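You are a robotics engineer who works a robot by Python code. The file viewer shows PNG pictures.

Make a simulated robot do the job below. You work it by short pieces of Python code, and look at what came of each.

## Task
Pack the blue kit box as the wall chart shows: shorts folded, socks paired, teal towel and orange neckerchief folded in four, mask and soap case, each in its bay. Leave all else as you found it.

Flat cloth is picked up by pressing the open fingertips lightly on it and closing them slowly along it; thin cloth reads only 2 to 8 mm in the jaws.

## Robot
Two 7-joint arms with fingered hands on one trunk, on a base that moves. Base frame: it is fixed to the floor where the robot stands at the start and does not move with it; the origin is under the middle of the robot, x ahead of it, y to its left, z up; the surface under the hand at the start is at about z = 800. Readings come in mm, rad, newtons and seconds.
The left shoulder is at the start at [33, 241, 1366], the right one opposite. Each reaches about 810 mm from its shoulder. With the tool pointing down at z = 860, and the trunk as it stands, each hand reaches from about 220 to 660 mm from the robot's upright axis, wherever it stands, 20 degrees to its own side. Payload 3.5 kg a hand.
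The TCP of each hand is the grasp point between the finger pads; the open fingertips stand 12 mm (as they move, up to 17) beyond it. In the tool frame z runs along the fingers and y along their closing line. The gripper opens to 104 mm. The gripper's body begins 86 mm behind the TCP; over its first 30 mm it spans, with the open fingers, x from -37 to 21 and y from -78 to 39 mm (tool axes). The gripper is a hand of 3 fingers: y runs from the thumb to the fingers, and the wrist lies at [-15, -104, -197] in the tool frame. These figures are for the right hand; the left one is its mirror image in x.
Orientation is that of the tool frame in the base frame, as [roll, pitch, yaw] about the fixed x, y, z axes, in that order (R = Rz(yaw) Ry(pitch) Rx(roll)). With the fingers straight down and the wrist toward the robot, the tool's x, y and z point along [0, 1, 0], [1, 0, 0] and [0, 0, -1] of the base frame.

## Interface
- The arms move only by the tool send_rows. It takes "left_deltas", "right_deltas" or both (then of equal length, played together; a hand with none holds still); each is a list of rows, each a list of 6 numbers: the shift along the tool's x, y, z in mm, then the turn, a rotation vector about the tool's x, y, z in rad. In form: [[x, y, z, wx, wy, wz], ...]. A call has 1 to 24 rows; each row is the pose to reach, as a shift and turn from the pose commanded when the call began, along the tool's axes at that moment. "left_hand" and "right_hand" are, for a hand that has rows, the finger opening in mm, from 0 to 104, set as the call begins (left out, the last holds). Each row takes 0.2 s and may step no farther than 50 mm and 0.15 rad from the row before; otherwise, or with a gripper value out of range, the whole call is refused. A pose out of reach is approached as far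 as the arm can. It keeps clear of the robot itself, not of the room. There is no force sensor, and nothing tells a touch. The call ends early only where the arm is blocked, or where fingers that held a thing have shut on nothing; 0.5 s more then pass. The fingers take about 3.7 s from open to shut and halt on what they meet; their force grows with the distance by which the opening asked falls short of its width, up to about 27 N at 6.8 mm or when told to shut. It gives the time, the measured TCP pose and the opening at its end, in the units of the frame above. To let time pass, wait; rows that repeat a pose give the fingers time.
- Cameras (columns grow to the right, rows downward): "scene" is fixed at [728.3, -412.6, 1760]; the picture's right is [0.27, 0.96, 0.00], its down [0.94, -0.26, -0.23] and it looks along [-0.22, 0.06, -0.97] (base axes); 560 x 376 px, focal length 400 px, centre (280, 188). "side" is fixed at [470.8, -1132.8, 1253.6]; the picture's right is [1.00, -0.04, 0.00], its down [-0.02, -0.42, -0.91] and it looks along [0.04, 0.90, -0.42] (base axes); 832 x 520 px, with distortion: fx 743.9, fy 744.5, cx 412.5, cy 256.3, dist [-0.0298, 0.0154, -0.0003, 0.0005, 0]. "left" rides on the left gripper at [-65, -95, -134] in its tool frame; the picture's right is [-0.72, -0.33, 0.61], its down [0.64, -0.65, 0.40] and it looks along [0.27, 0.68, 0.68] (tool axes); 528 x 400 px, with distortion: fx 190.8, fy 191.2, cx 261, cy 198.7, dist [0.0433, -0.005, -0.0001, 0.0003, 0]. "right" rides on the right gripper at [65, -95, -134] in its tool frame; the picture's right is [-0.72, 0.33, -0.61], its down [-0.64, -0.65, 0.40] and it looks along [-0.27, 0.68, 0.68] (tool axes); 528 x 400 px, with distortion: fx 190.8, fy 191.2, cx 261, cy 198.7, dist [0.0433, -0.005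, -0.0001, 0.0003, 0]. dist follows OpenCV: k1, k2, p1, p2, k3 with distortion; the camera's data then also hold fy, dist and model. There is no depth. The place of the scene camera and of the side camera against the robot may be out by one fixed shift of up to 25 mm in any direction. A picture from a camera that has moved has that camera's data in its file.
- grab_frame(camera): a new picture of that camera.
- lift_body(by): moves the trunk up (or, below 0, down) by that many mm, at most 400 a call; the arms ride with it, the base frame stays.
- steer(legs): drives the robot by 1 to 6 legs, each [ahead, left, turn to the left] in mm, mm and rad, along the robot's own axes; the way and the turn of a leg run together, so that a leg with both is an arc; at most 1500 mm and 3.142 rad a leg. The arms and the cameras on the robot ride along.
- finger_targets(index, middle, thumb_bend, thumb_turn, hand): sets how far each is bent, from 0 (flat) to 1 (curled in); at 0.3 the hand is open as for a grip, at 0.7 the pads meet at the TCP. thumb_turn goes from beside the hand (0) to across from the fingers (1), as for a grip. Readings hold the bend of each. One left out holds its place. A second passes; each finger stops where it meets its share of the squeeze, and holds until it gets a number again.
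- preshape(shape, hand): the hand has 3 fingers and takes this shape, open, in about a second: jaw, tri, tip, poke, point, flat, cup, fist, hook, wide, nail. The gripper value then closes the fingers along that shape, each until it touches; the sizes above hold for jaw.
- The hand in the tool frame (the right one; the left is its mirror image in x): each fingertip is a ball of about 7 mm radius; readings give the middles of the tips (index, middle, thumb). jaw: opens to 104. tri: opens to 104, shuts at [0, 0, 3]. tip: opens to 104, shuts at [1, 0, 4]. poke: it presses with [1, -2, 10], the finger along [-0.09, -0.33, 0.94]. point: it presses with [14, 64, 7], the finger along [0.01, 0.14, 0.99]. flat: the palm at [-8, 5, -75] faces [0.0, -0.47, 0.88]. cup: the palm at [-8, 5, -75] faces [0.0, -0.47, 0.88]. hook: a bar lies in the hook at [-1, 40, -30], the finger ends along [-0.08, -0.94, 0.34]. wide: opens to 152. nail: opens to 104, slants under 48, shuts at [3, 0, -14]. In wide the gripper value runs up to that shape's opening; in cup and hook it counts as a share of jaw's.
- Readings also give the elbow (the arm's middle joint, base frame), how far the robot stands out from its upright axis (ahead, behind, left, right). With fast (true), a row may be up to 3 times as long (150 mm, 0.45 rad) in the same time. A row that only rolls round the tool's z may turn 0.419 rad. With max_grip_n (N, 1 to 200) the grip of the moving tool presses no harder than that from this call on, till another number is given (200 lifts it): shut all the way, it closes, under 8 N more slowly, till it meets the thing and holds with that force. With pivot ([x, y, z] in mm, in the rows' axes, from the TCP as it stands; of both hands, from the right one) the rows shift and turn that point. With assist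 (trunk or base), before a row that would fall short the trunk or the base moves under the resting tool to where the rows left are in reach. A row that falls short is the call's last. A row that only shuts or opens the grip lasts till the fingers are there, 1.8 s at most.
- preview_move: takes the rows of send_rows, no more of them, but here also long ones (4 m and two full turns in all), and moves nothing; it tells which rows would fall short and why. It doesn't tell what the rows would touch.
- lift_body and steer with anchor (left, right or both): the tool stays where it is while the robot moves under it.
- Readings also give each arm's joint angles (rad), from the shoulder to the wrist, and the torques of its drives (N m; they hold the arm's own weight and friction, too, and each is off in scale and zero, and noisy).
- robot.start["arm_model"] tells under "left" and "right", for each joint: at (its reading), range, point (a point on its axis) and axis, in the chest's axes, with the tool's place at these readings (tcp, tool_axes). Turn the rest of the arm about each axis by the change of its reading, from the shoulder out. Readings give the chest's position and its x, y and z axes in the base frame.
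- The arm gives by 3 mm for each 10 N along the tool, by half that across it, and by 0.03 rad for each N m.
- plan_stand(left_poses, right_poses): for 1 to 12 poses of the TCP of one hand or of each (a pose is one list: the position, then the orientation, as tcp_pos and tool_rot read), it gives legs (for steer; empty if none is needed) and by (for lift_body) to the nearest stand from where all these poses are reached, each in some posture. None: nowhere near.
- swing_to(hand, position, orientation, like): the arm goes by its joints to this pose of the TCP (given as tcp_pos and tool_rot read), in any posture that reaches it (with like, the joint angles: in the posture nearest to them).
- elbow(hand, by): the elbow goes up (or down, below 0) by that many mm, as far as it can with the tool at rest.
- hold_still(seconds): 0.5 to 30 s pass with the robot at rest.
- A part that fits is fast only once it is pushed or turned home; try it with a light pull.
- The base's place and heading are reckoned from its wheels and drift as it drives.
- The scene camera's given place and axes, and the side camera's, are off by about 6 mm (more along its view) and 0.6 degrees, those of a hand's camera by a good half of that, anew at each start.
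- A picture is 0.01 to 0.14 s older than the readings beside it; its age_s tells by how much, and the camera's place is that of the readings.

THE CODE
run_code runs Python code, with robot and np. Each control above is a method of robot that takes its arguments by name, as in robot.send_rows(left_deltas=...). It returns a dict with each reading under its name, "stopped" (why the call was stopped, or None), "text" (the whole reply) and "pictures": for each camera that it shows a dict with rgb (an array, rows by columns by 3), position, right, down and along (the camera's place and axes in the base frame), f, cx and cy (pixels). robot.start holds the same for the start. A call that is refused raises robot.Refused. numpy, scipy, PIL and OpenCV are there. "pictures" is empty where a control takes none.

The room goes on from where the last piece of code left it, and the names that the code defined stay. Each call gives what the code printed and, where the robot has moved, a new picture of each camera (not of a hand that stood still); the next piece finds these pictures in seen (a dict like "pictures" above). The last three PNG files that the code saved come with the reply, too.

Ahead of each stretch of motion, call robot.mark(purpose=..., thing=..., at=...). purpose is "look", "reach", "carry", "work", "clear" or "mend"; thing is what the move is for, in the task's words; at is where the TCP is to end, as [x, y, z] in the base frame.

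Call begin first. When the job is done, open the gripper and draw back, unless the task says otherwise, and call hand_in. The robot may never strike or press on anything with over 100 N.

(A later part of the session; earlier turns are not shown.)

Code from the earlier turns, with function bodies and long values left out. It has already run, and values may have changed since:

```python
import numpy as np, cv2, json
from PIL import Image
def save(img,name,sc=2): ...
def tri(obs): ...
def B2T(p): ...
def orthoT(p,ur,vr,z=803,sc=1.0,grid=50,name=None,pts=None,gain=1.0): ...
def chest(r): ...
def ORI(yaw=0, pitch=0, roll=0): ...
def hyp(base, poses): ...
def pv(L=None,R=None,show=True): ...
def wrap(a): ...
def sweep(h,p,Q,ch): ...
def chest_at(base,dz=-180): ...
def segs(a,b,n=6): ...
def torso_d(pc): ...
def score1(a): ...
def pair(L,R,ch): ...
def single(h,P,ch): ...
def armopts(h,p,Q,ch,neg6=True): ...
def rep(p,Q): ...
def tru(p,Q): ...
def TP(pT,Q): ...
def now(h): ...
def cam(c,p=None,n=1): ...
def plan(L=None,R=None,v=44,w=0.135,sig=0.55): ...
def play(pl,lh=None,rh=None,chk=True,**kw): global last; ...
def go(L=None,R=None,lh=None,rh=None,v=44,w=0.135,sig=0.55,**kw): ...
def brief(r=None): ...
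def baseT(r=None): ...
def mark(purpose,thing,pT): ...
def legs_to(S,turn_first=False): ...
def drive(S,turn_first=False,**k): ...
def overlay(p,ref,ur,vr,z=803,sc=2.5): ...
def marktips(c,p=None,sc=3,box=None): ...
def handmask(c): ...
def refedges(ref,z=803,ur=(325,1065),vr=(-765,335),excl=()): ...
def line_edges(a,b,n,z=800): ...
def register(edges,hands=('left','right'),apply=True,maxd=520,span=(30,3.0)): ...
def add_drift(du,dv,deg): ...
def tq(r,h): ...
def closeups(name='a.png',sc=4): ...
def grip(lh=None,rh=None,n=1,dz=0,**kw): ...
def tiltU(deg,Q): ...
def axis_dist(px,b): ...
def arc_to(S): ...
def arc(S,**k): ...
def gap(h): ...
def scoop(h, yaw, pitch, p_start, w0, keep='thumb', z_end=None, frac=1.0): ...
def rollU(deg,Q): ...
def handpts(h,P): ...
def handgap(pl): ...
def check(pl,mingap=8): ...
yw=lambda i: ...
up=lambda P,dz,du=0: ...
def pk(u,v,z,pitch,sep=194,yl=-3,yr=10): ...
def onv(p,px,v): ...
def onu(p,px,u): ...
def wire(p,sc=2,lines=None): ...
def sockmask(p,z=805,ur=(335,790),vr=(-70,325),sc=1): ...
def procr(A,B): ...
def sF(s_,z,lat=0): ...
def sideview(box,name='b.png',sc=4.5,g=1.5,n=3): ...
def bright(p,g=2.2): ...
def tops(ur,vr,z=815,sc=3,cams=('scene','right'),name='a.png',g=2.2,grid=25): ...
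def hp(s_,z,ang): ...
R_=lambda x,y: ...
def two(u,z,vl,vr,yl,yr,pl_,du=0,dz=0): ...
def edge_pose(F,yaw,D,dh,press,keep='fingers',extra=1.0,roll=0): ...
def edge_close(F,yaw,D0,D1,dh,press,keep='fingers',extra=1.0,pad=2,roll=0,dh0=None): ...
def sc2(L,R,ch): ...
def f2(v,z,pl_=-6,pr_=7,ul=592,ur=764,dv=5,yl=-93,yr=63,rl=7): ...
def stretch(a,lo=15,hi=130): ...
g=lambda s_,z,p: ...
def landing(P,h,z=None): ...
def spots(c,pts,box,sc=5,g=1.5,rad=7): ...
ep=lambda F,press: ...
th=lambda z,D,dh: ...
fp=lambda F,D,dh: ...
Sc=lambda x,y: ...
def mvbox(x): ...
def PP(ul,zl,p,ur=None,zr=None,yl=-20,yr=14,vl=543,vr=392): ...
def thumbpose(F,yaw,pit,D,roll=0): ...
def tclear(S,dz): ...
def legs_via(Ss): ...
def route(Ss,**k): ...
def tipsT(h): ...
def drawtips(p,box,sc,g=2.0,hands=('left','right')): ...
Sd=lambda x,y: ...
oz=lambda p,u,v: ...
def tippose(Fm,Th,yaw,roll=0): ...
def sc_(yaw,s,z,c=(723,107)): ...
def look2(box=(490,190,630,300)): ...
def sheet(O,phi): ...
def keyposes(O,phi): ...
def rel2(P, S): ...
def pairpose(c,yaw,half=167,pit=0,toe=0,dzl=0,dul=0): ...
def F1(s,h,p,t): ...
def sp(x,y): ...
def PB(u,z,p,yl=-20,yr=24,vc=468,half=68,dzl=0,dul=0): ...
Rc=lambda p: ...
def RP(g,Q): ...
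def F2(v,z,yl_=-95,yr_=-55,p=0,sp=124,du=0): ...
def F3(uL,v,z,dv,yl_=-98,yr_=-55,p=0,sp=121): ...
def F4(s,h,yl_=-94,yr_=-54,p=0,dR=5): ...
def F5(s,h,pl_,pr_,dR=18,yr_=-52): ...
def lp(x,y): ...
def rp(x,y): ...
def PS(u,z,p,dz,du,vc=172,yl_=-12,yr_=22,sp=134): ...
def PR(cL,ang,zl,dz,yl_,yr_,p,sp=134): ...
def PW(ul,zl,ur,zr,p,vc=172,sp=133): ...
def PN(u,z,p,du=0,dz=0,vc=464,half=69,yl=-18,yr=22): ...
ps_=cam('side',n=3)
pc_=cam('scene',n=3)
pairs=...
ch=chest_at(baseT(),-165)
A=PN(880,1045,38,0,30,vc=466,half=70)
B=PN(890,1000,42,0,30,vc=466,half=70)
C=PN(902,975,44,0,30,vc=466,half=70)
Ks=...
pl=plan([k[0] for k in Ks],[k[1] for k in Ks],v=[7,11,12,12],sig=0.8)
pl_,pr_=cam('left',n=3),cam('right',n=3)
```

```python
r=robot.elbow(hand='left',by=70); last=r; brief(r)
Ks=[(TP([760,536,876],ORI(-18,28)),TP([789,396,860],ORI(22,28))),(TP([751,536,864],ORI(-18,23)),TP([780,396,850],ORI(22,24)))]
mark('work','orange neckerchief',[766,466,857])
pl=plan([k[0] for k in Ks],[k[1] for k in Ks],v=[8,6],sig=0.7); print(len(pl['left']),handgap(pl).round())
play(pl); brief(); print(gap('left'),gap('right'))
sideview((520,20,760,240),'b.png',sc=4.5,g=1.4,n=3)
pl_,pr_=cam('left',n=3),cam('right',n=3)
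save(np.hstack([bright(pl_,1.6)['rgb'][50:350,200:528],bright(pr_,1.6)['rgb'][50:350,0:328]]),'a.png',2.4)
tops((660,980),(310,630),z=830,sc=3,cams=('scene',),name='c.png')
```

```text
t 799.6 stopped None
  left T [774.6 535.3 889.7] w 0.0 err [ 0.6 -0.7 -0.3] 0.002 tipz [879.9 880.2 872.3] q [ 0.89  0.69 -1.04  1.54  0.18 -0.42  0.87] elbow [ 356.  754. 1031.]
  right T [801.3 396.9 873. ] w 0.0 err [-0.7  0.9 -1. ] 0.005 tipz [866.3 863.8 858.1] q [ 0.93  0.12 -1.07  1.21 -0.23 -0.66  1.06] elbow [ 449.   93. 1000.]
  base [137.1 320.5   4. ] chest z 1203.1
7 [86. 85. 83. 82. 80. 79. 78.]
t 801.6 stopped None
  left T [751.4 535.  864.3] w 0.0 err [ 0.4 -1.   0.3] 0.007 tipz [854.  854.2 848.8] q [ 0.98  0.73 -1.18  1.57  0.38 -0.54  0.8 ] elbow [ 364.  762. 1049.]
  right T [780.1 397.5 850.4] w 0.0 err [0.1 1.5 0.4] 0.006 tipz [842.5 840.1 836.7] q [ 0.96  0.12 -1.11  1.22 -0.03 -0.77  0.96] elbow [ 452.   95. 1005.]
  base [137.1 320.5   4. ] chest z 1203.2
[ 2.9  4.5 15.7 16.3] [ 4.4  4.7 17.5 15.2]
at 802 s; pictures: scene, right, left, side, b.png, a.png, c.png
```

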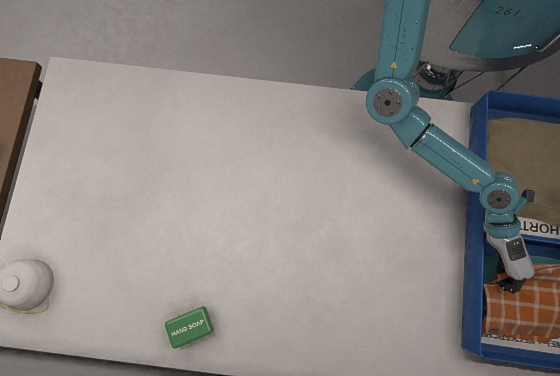

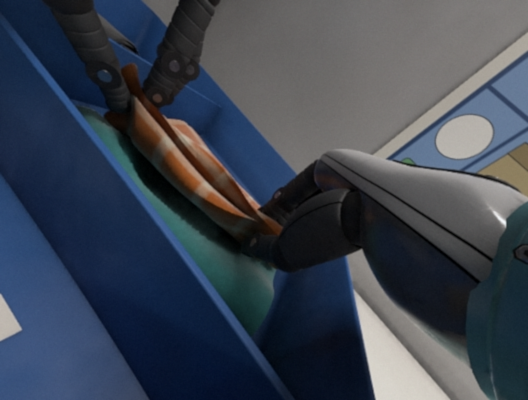

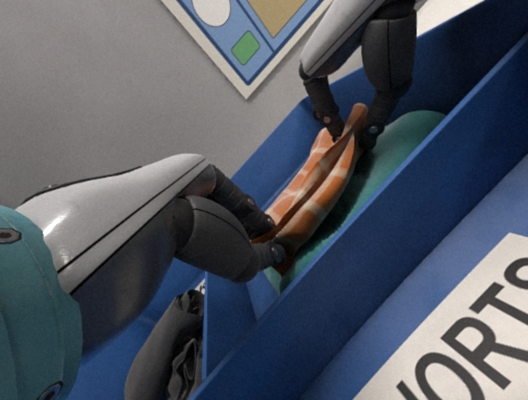

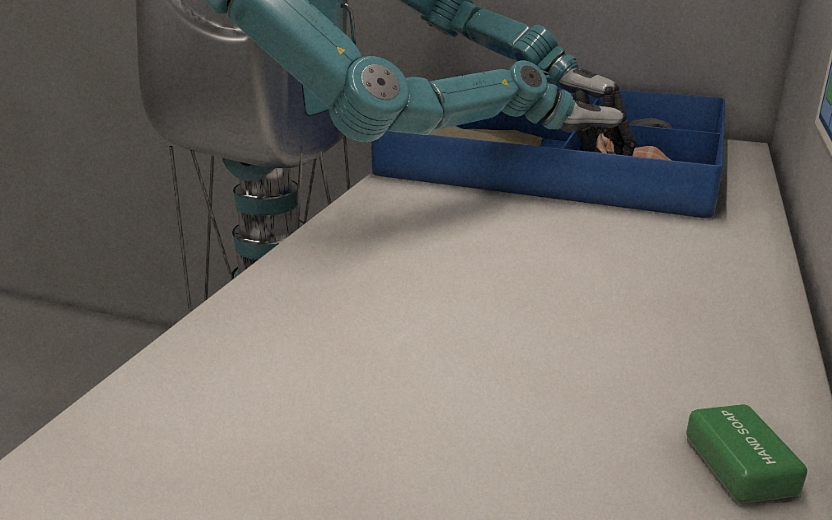

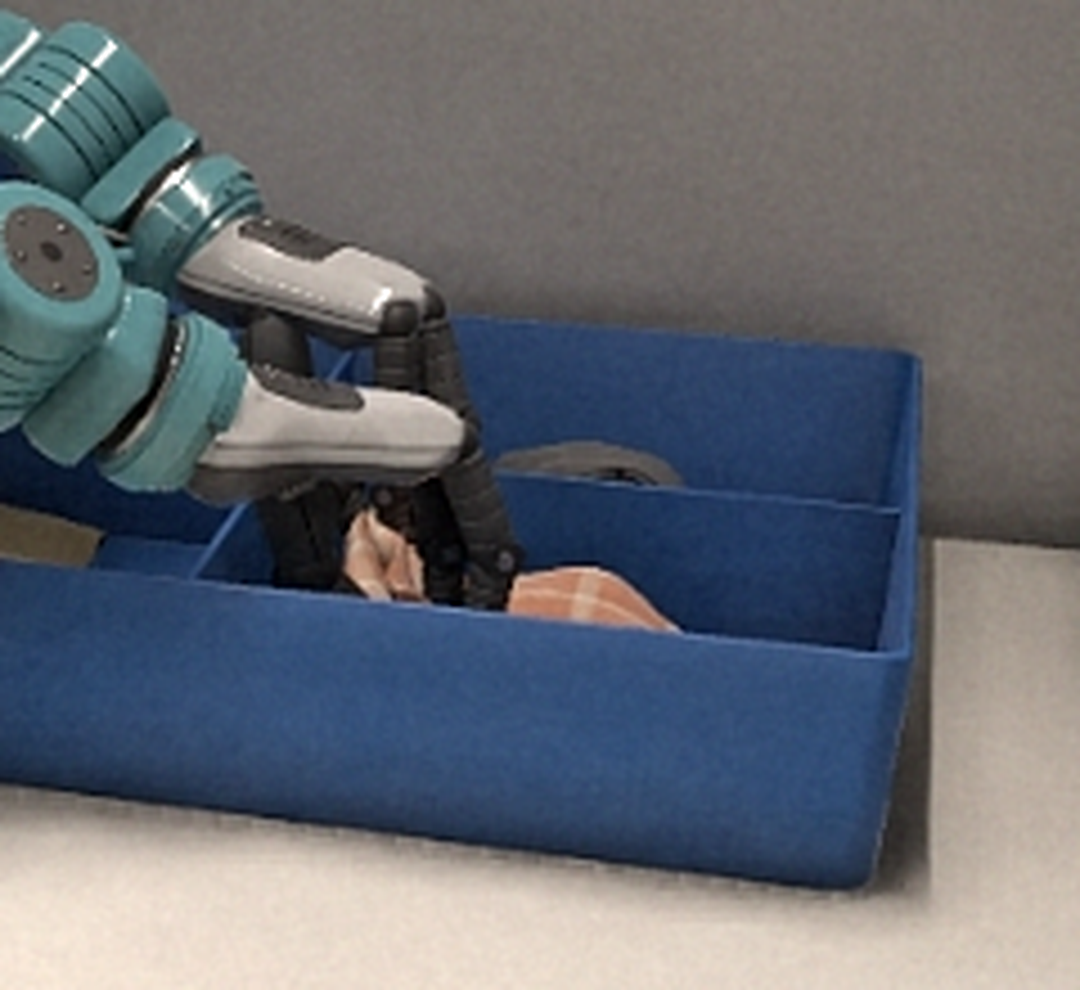

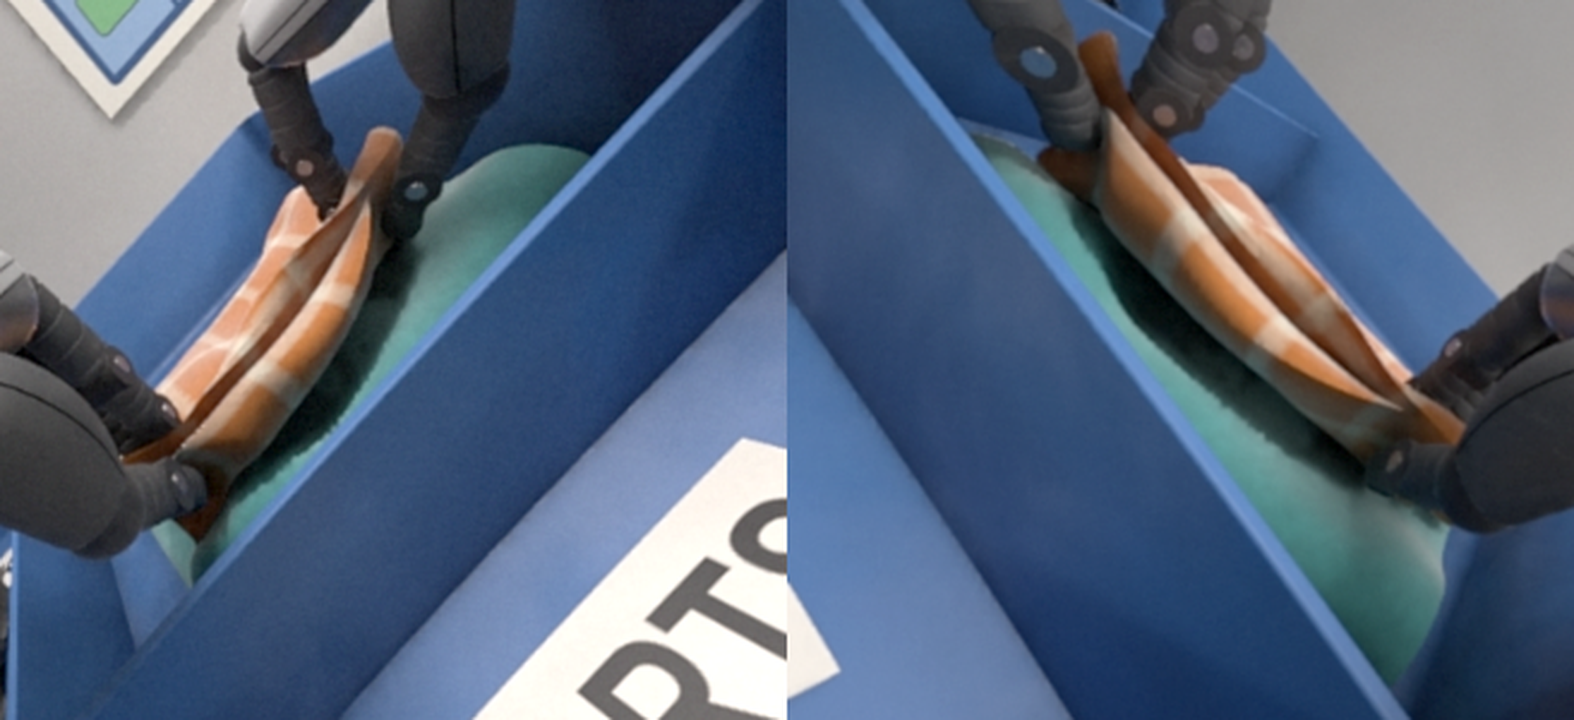

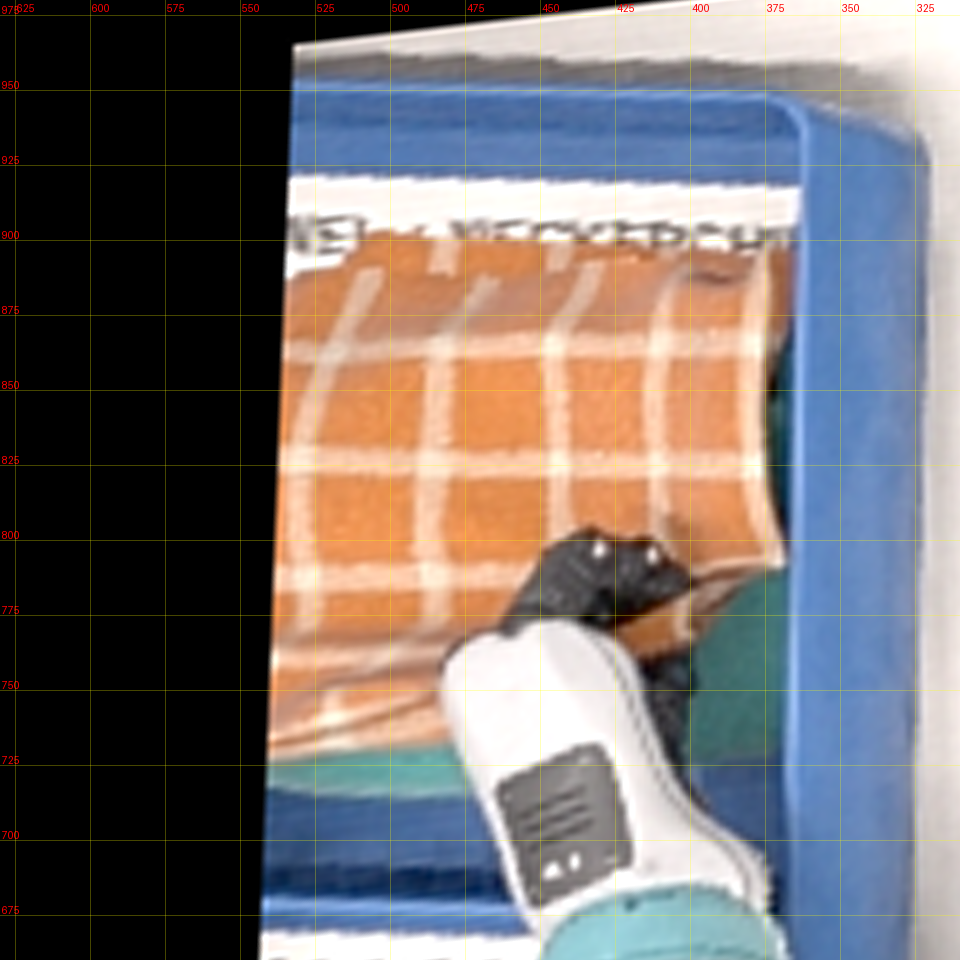

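```python
mark('clear','orange neckerchief',[758,466,868])
pl=plan([TP([749,536,875],ORI(-18,20))],[TP([764,395,861],ORI(22,21))],v=[2.0],sig=0.5); print(len(pl['left']))
play(pl,lh=56,rh=62); brief(); print(tipsT('left').round(),tipsT('right').round())
sideview((520,20,760,240),'b.png',sc=4.5,g=1.4,n=3)
pl_,pr_=cam('left',n=3),cam('right',n=3)
save(np.hstack([bright(pl_,1.6)['rgb'][50:350,200:528],bright(pr_,1.6)['rgb'][50:350,0:328]]),'a.png',2.4)
tops((660,980),(310,630),z=835,sc=3,cams=('scene',),name='c.png')
```

```text
11
t 804.0 stopped None
  left T [749.1 536.4 874.1] w 55.7 err [ 0.1  0.4 -0.9] 0.003 tipz [875.7 875.9 851.8] q [ 1.07  0.74 -1.24  1.59  0.48 -0.6   0.77] elbow [ 372.  765. 1067.]
  right T [764.4 395.3 860.4] w 60.8 err [ 0.4  0.3 -0.6] 0.002 tipz [864.  863.1 835.8] q [ 0.96  0.14 -1.11  1.31  0.05 -0.88  0.9 ] elbow [ 455.   88. 1009.]
  base [137.1 320.5   4. ] chest z 1204.4
[[780. 520. 883.]
 [785. 536. 883.]
 [718. 547. 859.]] [[798. 415. 871.]
 [803. 399. 870.]
 [732. 381. 843.]]
at 804 s; pictures: scene, right, left, side, b.png, a.png, c.png
```

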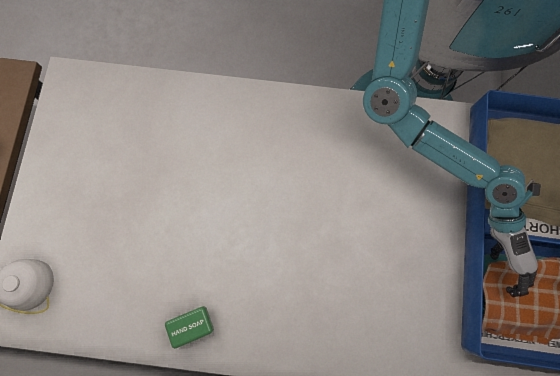

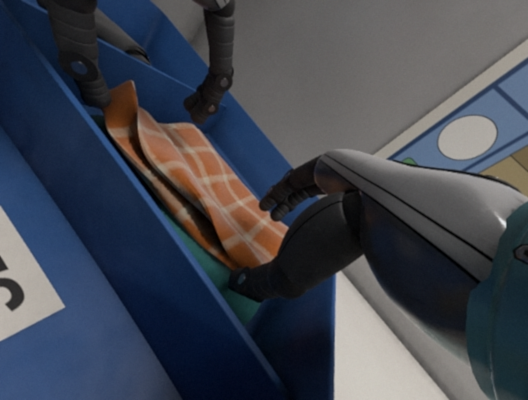

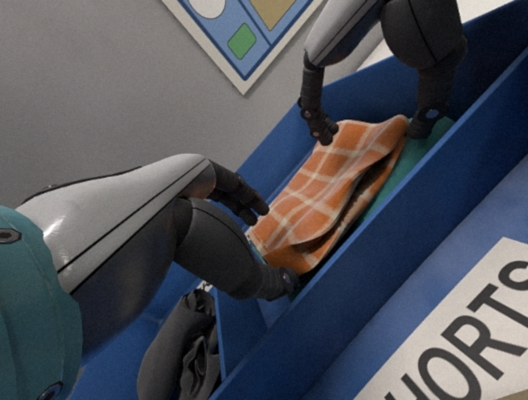

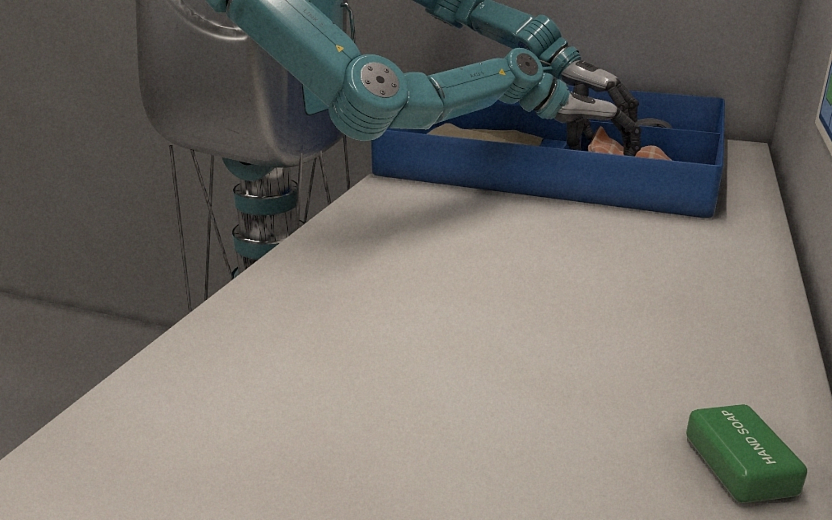

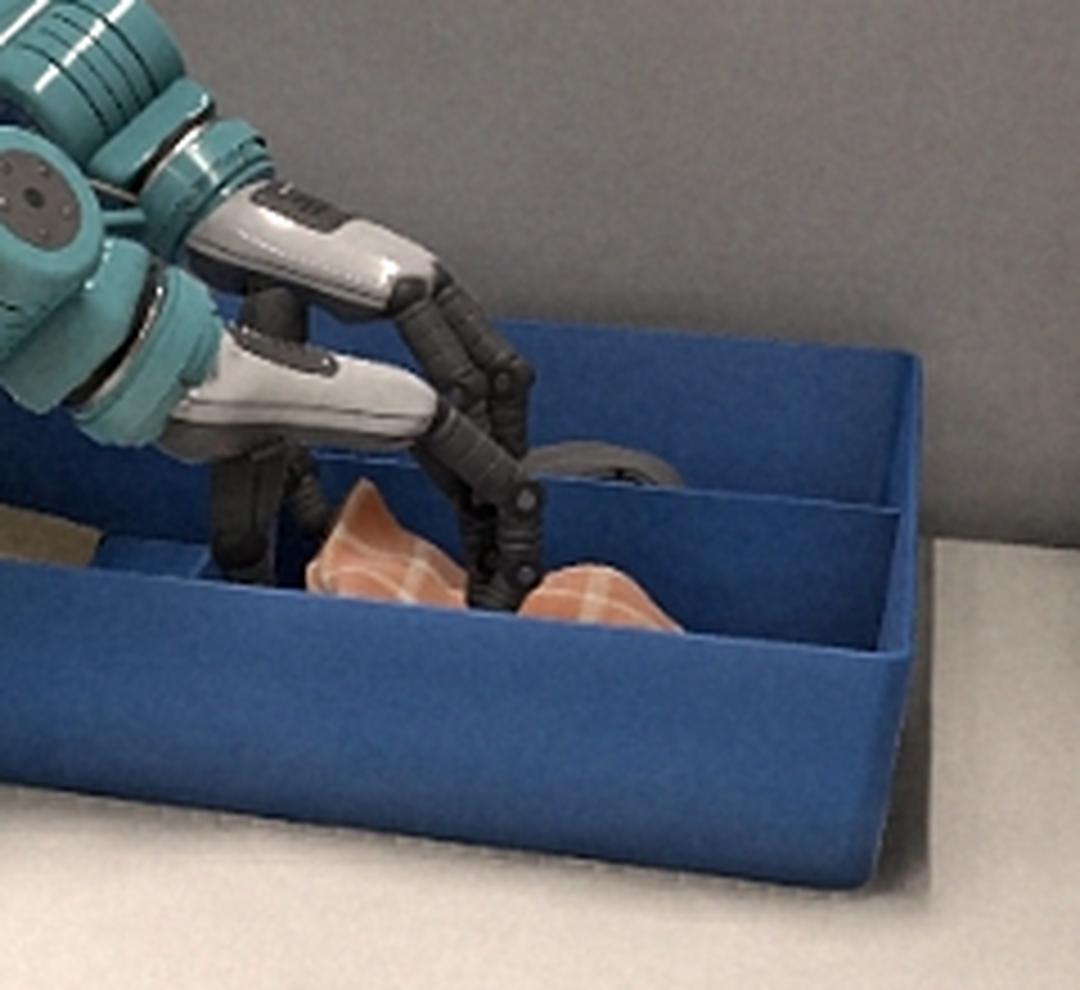

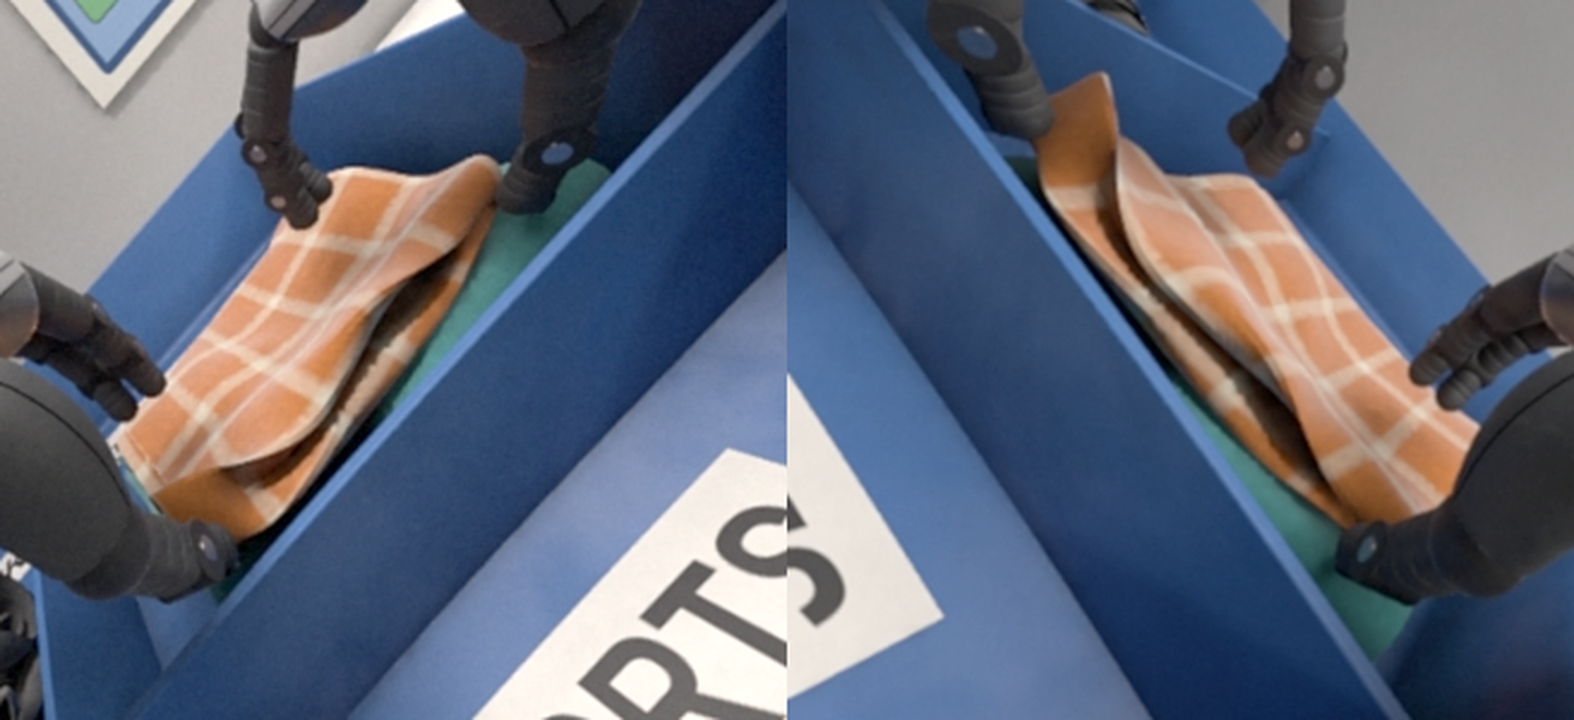

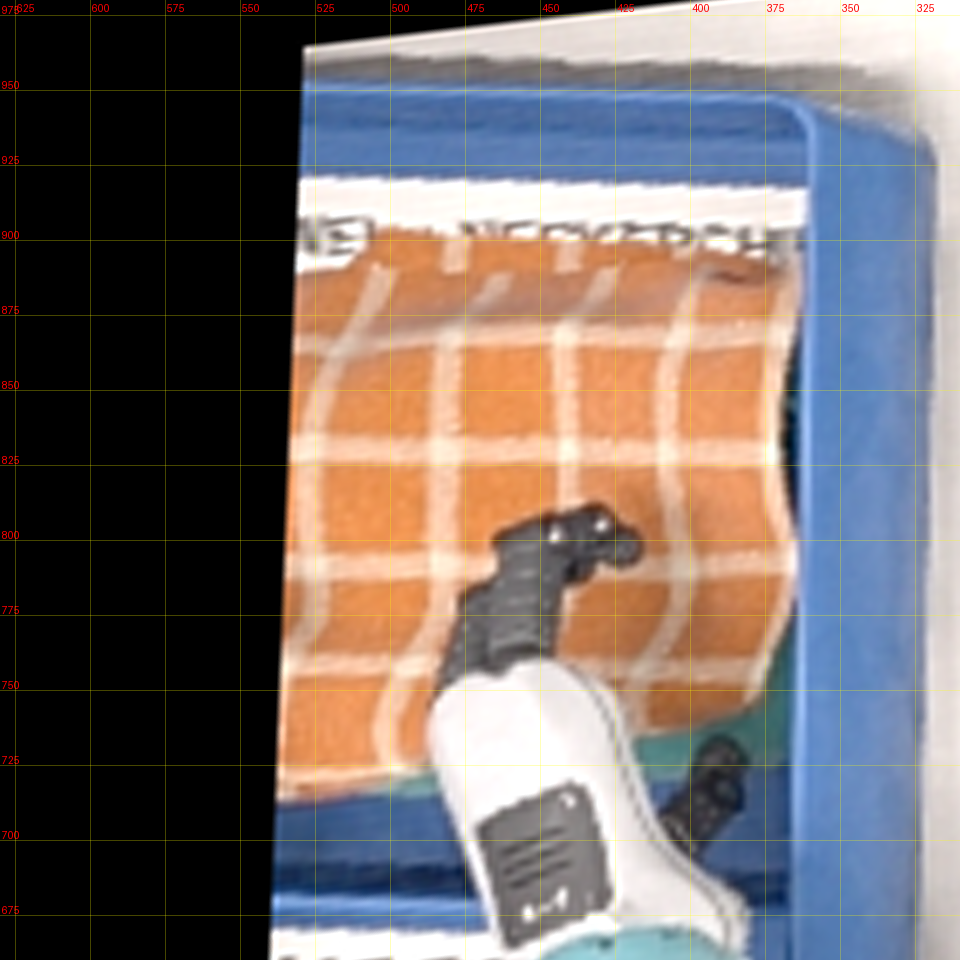

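```python
ps_=cam('side',n=3)
Lp=lambda x,y:(pl_,np.array([200+x/2.4,50+y/2.4])); Rp=lambda x,y:(pr_,np.array([(x-787)/2.4,50+y/2.4])); Sp=lambda x,y:(ps_,np.array([520+x/4.5,20+y/4.5]))
for o in ([Lp(155,495),Rp(1103,75)],[Rp(1103,75),Sp(363,480)],[Lp(262,500),Rp(1070,198)],[Lp(205,410),Rp(1190,205)],[Lp(275,372),Rp(1235,270)],[Lp(345,172),Sp(560,585)]):
    X,e=tri(o); print(B2T(X).round(),e)
save(bright(pl_,1.7)['rgb'][170:320,220:370],'a.png',7)
save(bright(pr_,1.7)['rgb'][40:190,70:220],'c.png',7)
```

```text
[735. 547. 876.] [0.1, 0.1]
[731. 543. 877.] [0.4, 0.4]
[725. 525. 846.] [1.3, 1.3]
[757. 514. 862.] [4.7, 4.7]
[753. 484. 857.] [0.3, 0.3]
[813. 384. 875.] [13.7, 13.7]
at 804 s; pictures: a.png, c.png
```

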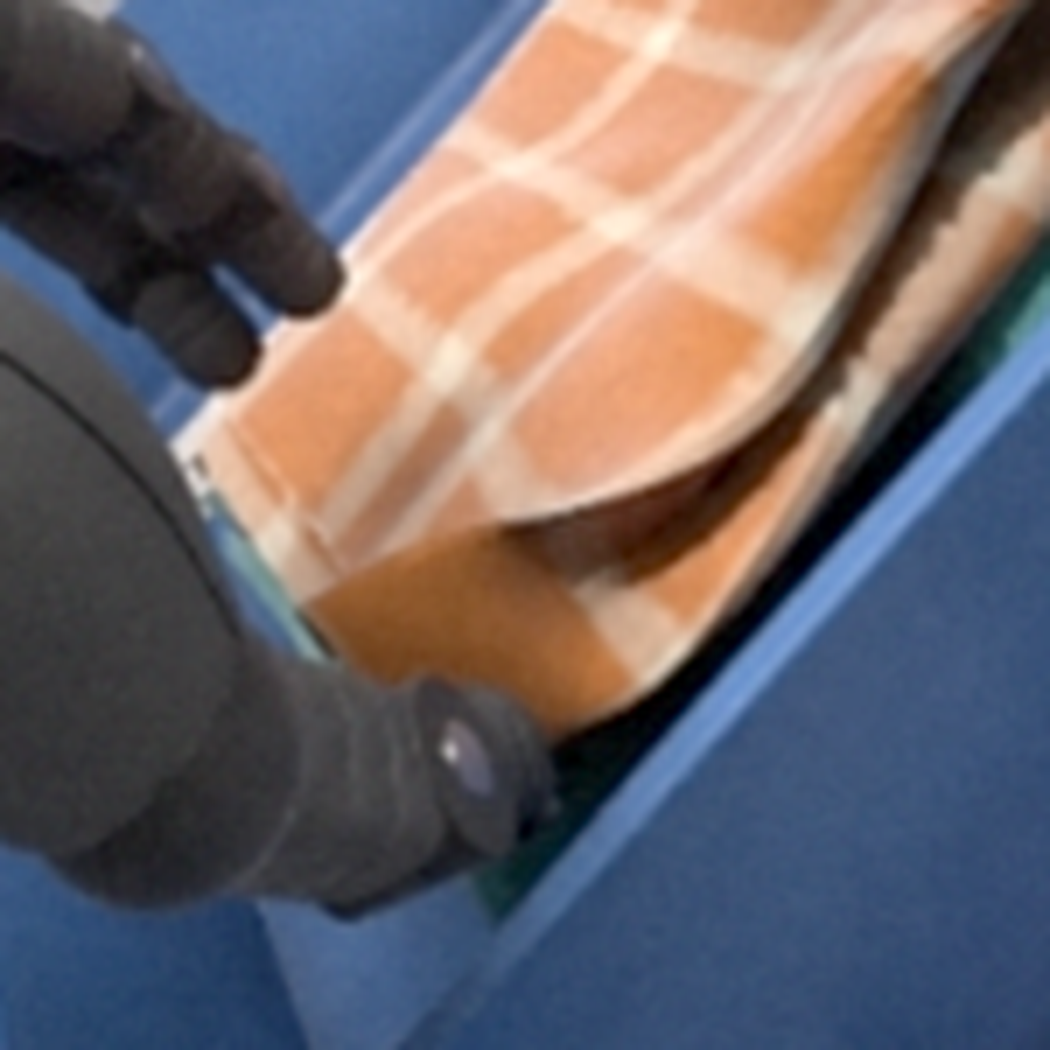

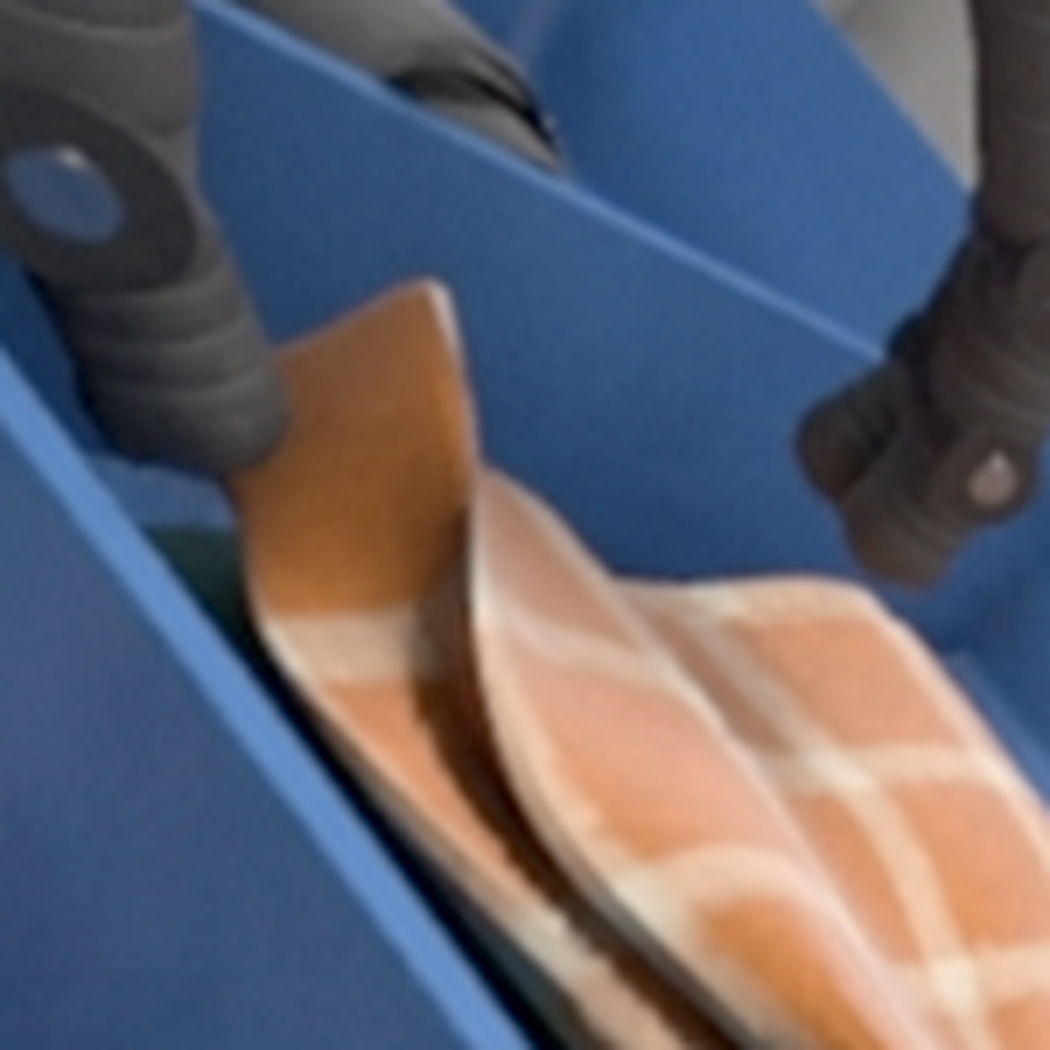

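```python
mark('clear','orange neckerchief',[752,466,940])
pl=plan([TP([745,541,892],ORI(-18,17)),TP([745,543,940],ORI(-18,8))],[TP([760,394,882],ORI(22,18)),TP([756,388,945],ORI(22,8))],v=[8,20],sig=0.6); print(len(pl['left']),handgap(pl).round())
play(pl); brief()
sideview((520,20,760,240),'b.png',sc=4.5,g=1.4,n=3)
pl_,pr_=cam('left',n=3),cam('right',n=3)
save(np.hstack([bright(pl_,1.6)['rgb'][100:400,180:508],bright(pr_,1.6)['rgb'][100:400,20:348]]),'a.png',2.4)
tops((660,980),(310,630),z=840,sc=2,cams=('left','right'),name='c.png',g=1.7)
```

```text
8 [74. 75. 75. 75. 74. 72. 71. 70.]
t 806.0 stopped None
  left T [744.8 543.2 939.5] w 55.7 err [-0.2  0.2 -0.5] 0.003 tipz [933.8 934.  924.4] q [ 1.32  0.74 -1.29  1.6   0.91 -0.9   0.56] elbow [ 401.  766. 1120.]
  right T [756.  387.5 944.2] w 60.8 err [-0.  -0.5 -0.8] 0.002 tipz [938.9 938.2 928.1] q [ 1.18  0.12 -1.04  1.36  0.45 -1.24  0.71] elbow [ 492.   96. 1065.]
  base [137.1 320.5   4. ] chest z 1204.0
at 806 s; pictures: scene, right, left, side, b.png, a.png, c.png
```

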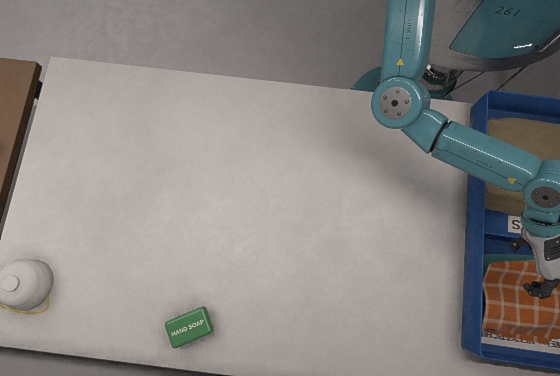

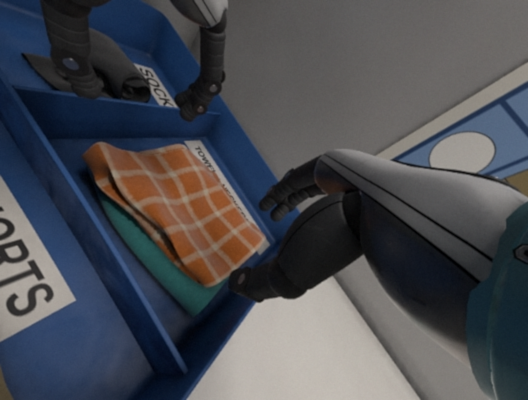

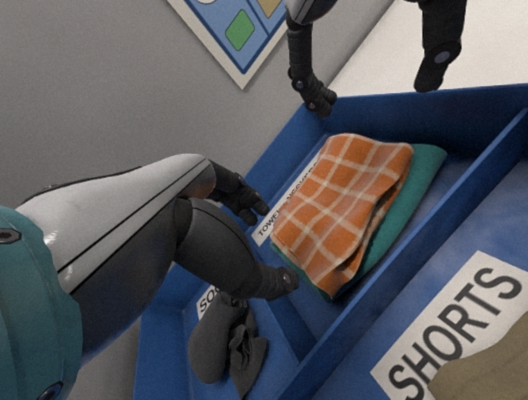

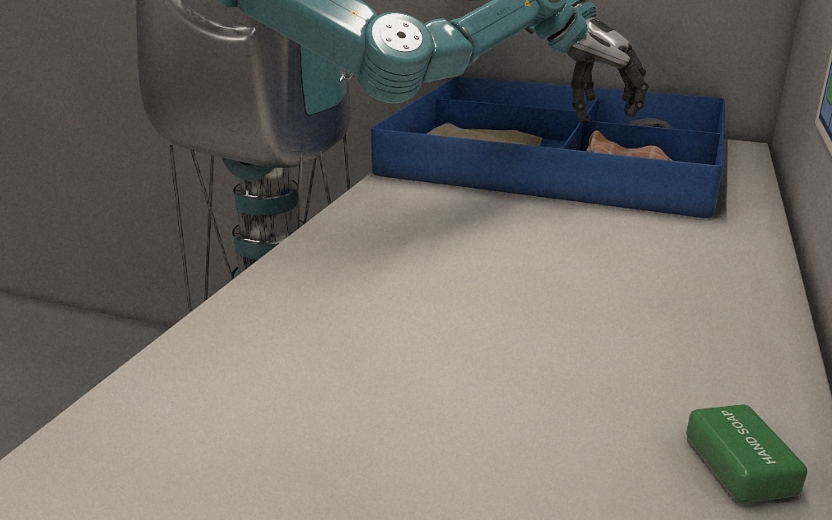

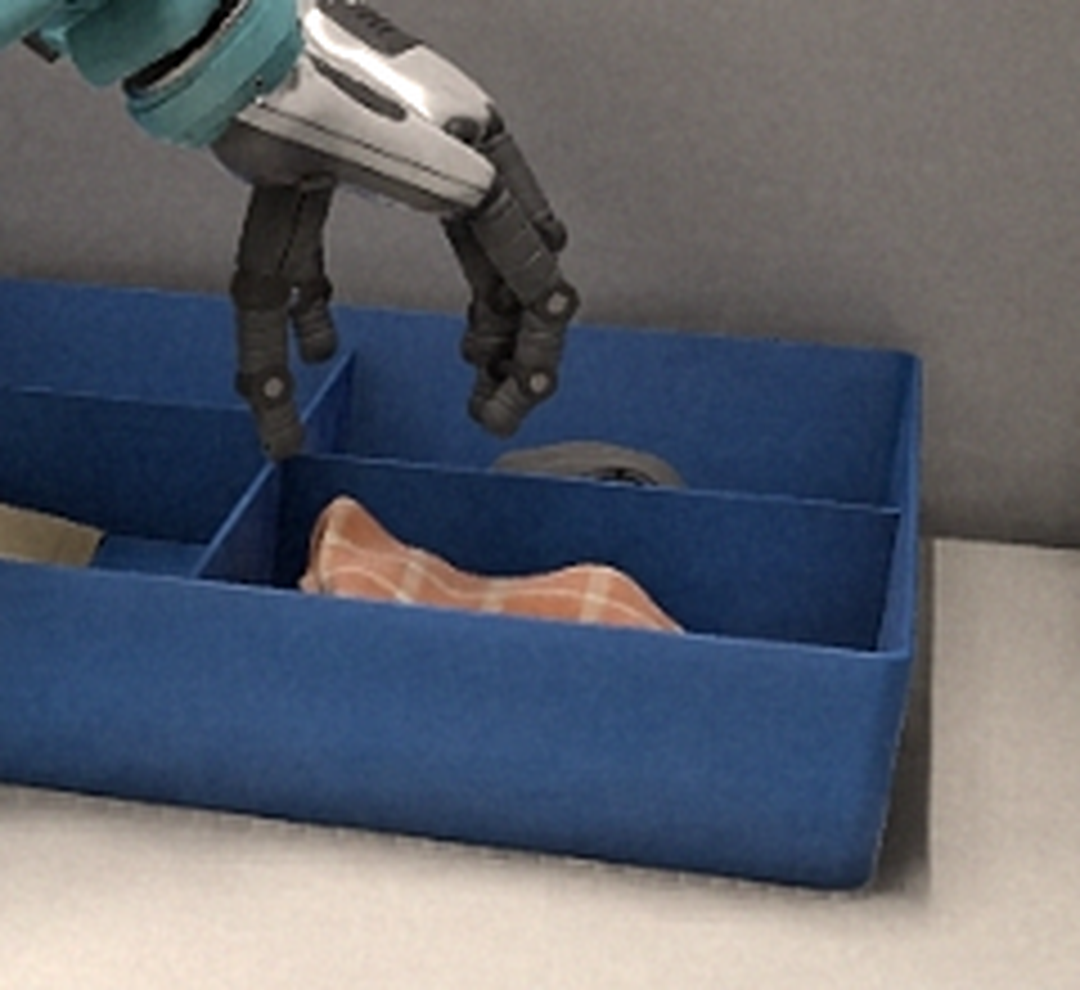

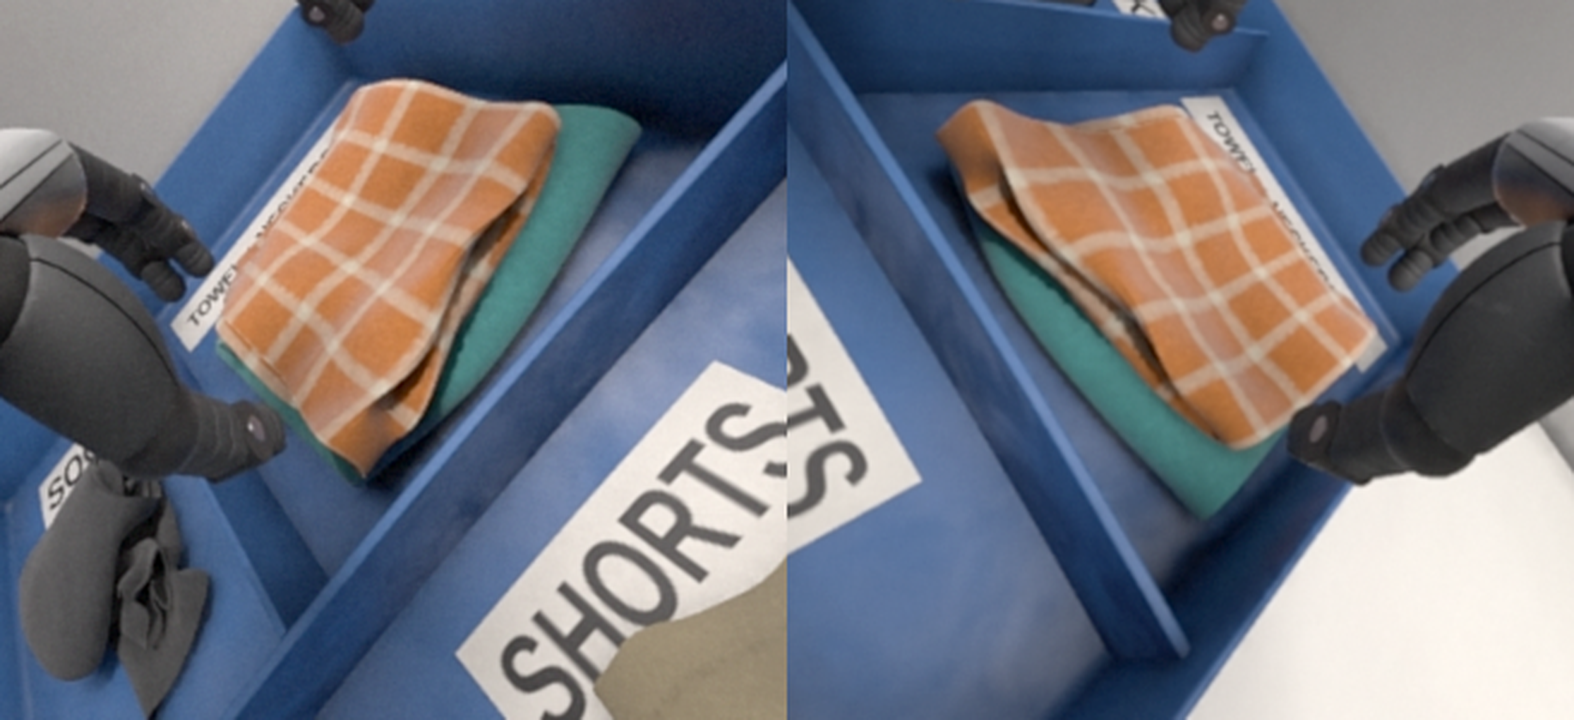

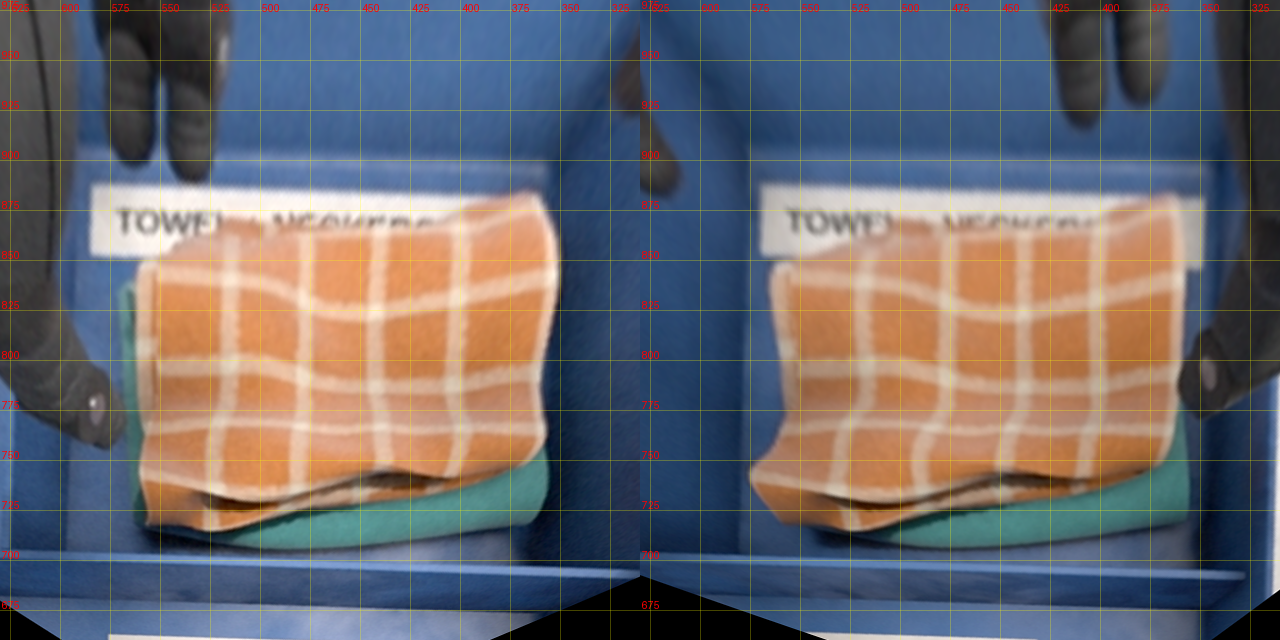

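```python
pc_=cam('scene',n=8); ps_=cam('side',n=8)
a=bright(pc_,1.25)['rgb'][235:335,0:80]; b=bright(pc_,1.25)['rgb'][276:376,145:235]
save(np.hstack([a,b]),'a.png',9)
save(bright(ps_,1.3)['rgb'][385:520,665:832],'b.png',7)
Image.fromarray(np.hstack([np.array(orthoT(bright(pc_,1.2),(820,1020),(-780,-560),800,3,20)),np.array(orthoT(bright(pc_,1.2),(870,1070),(-380,-180),830,3,20))])).save('c.png')
print(B2T(pc_['position']),B2T(ps_['position']))
```

```text
[ 836.4643663   -92.94891418 1751.7628821 ] [ 866.61032937 -853.22473959 1243.26567114]
at 806 s; pictures: a.png, b.png, c.png
```

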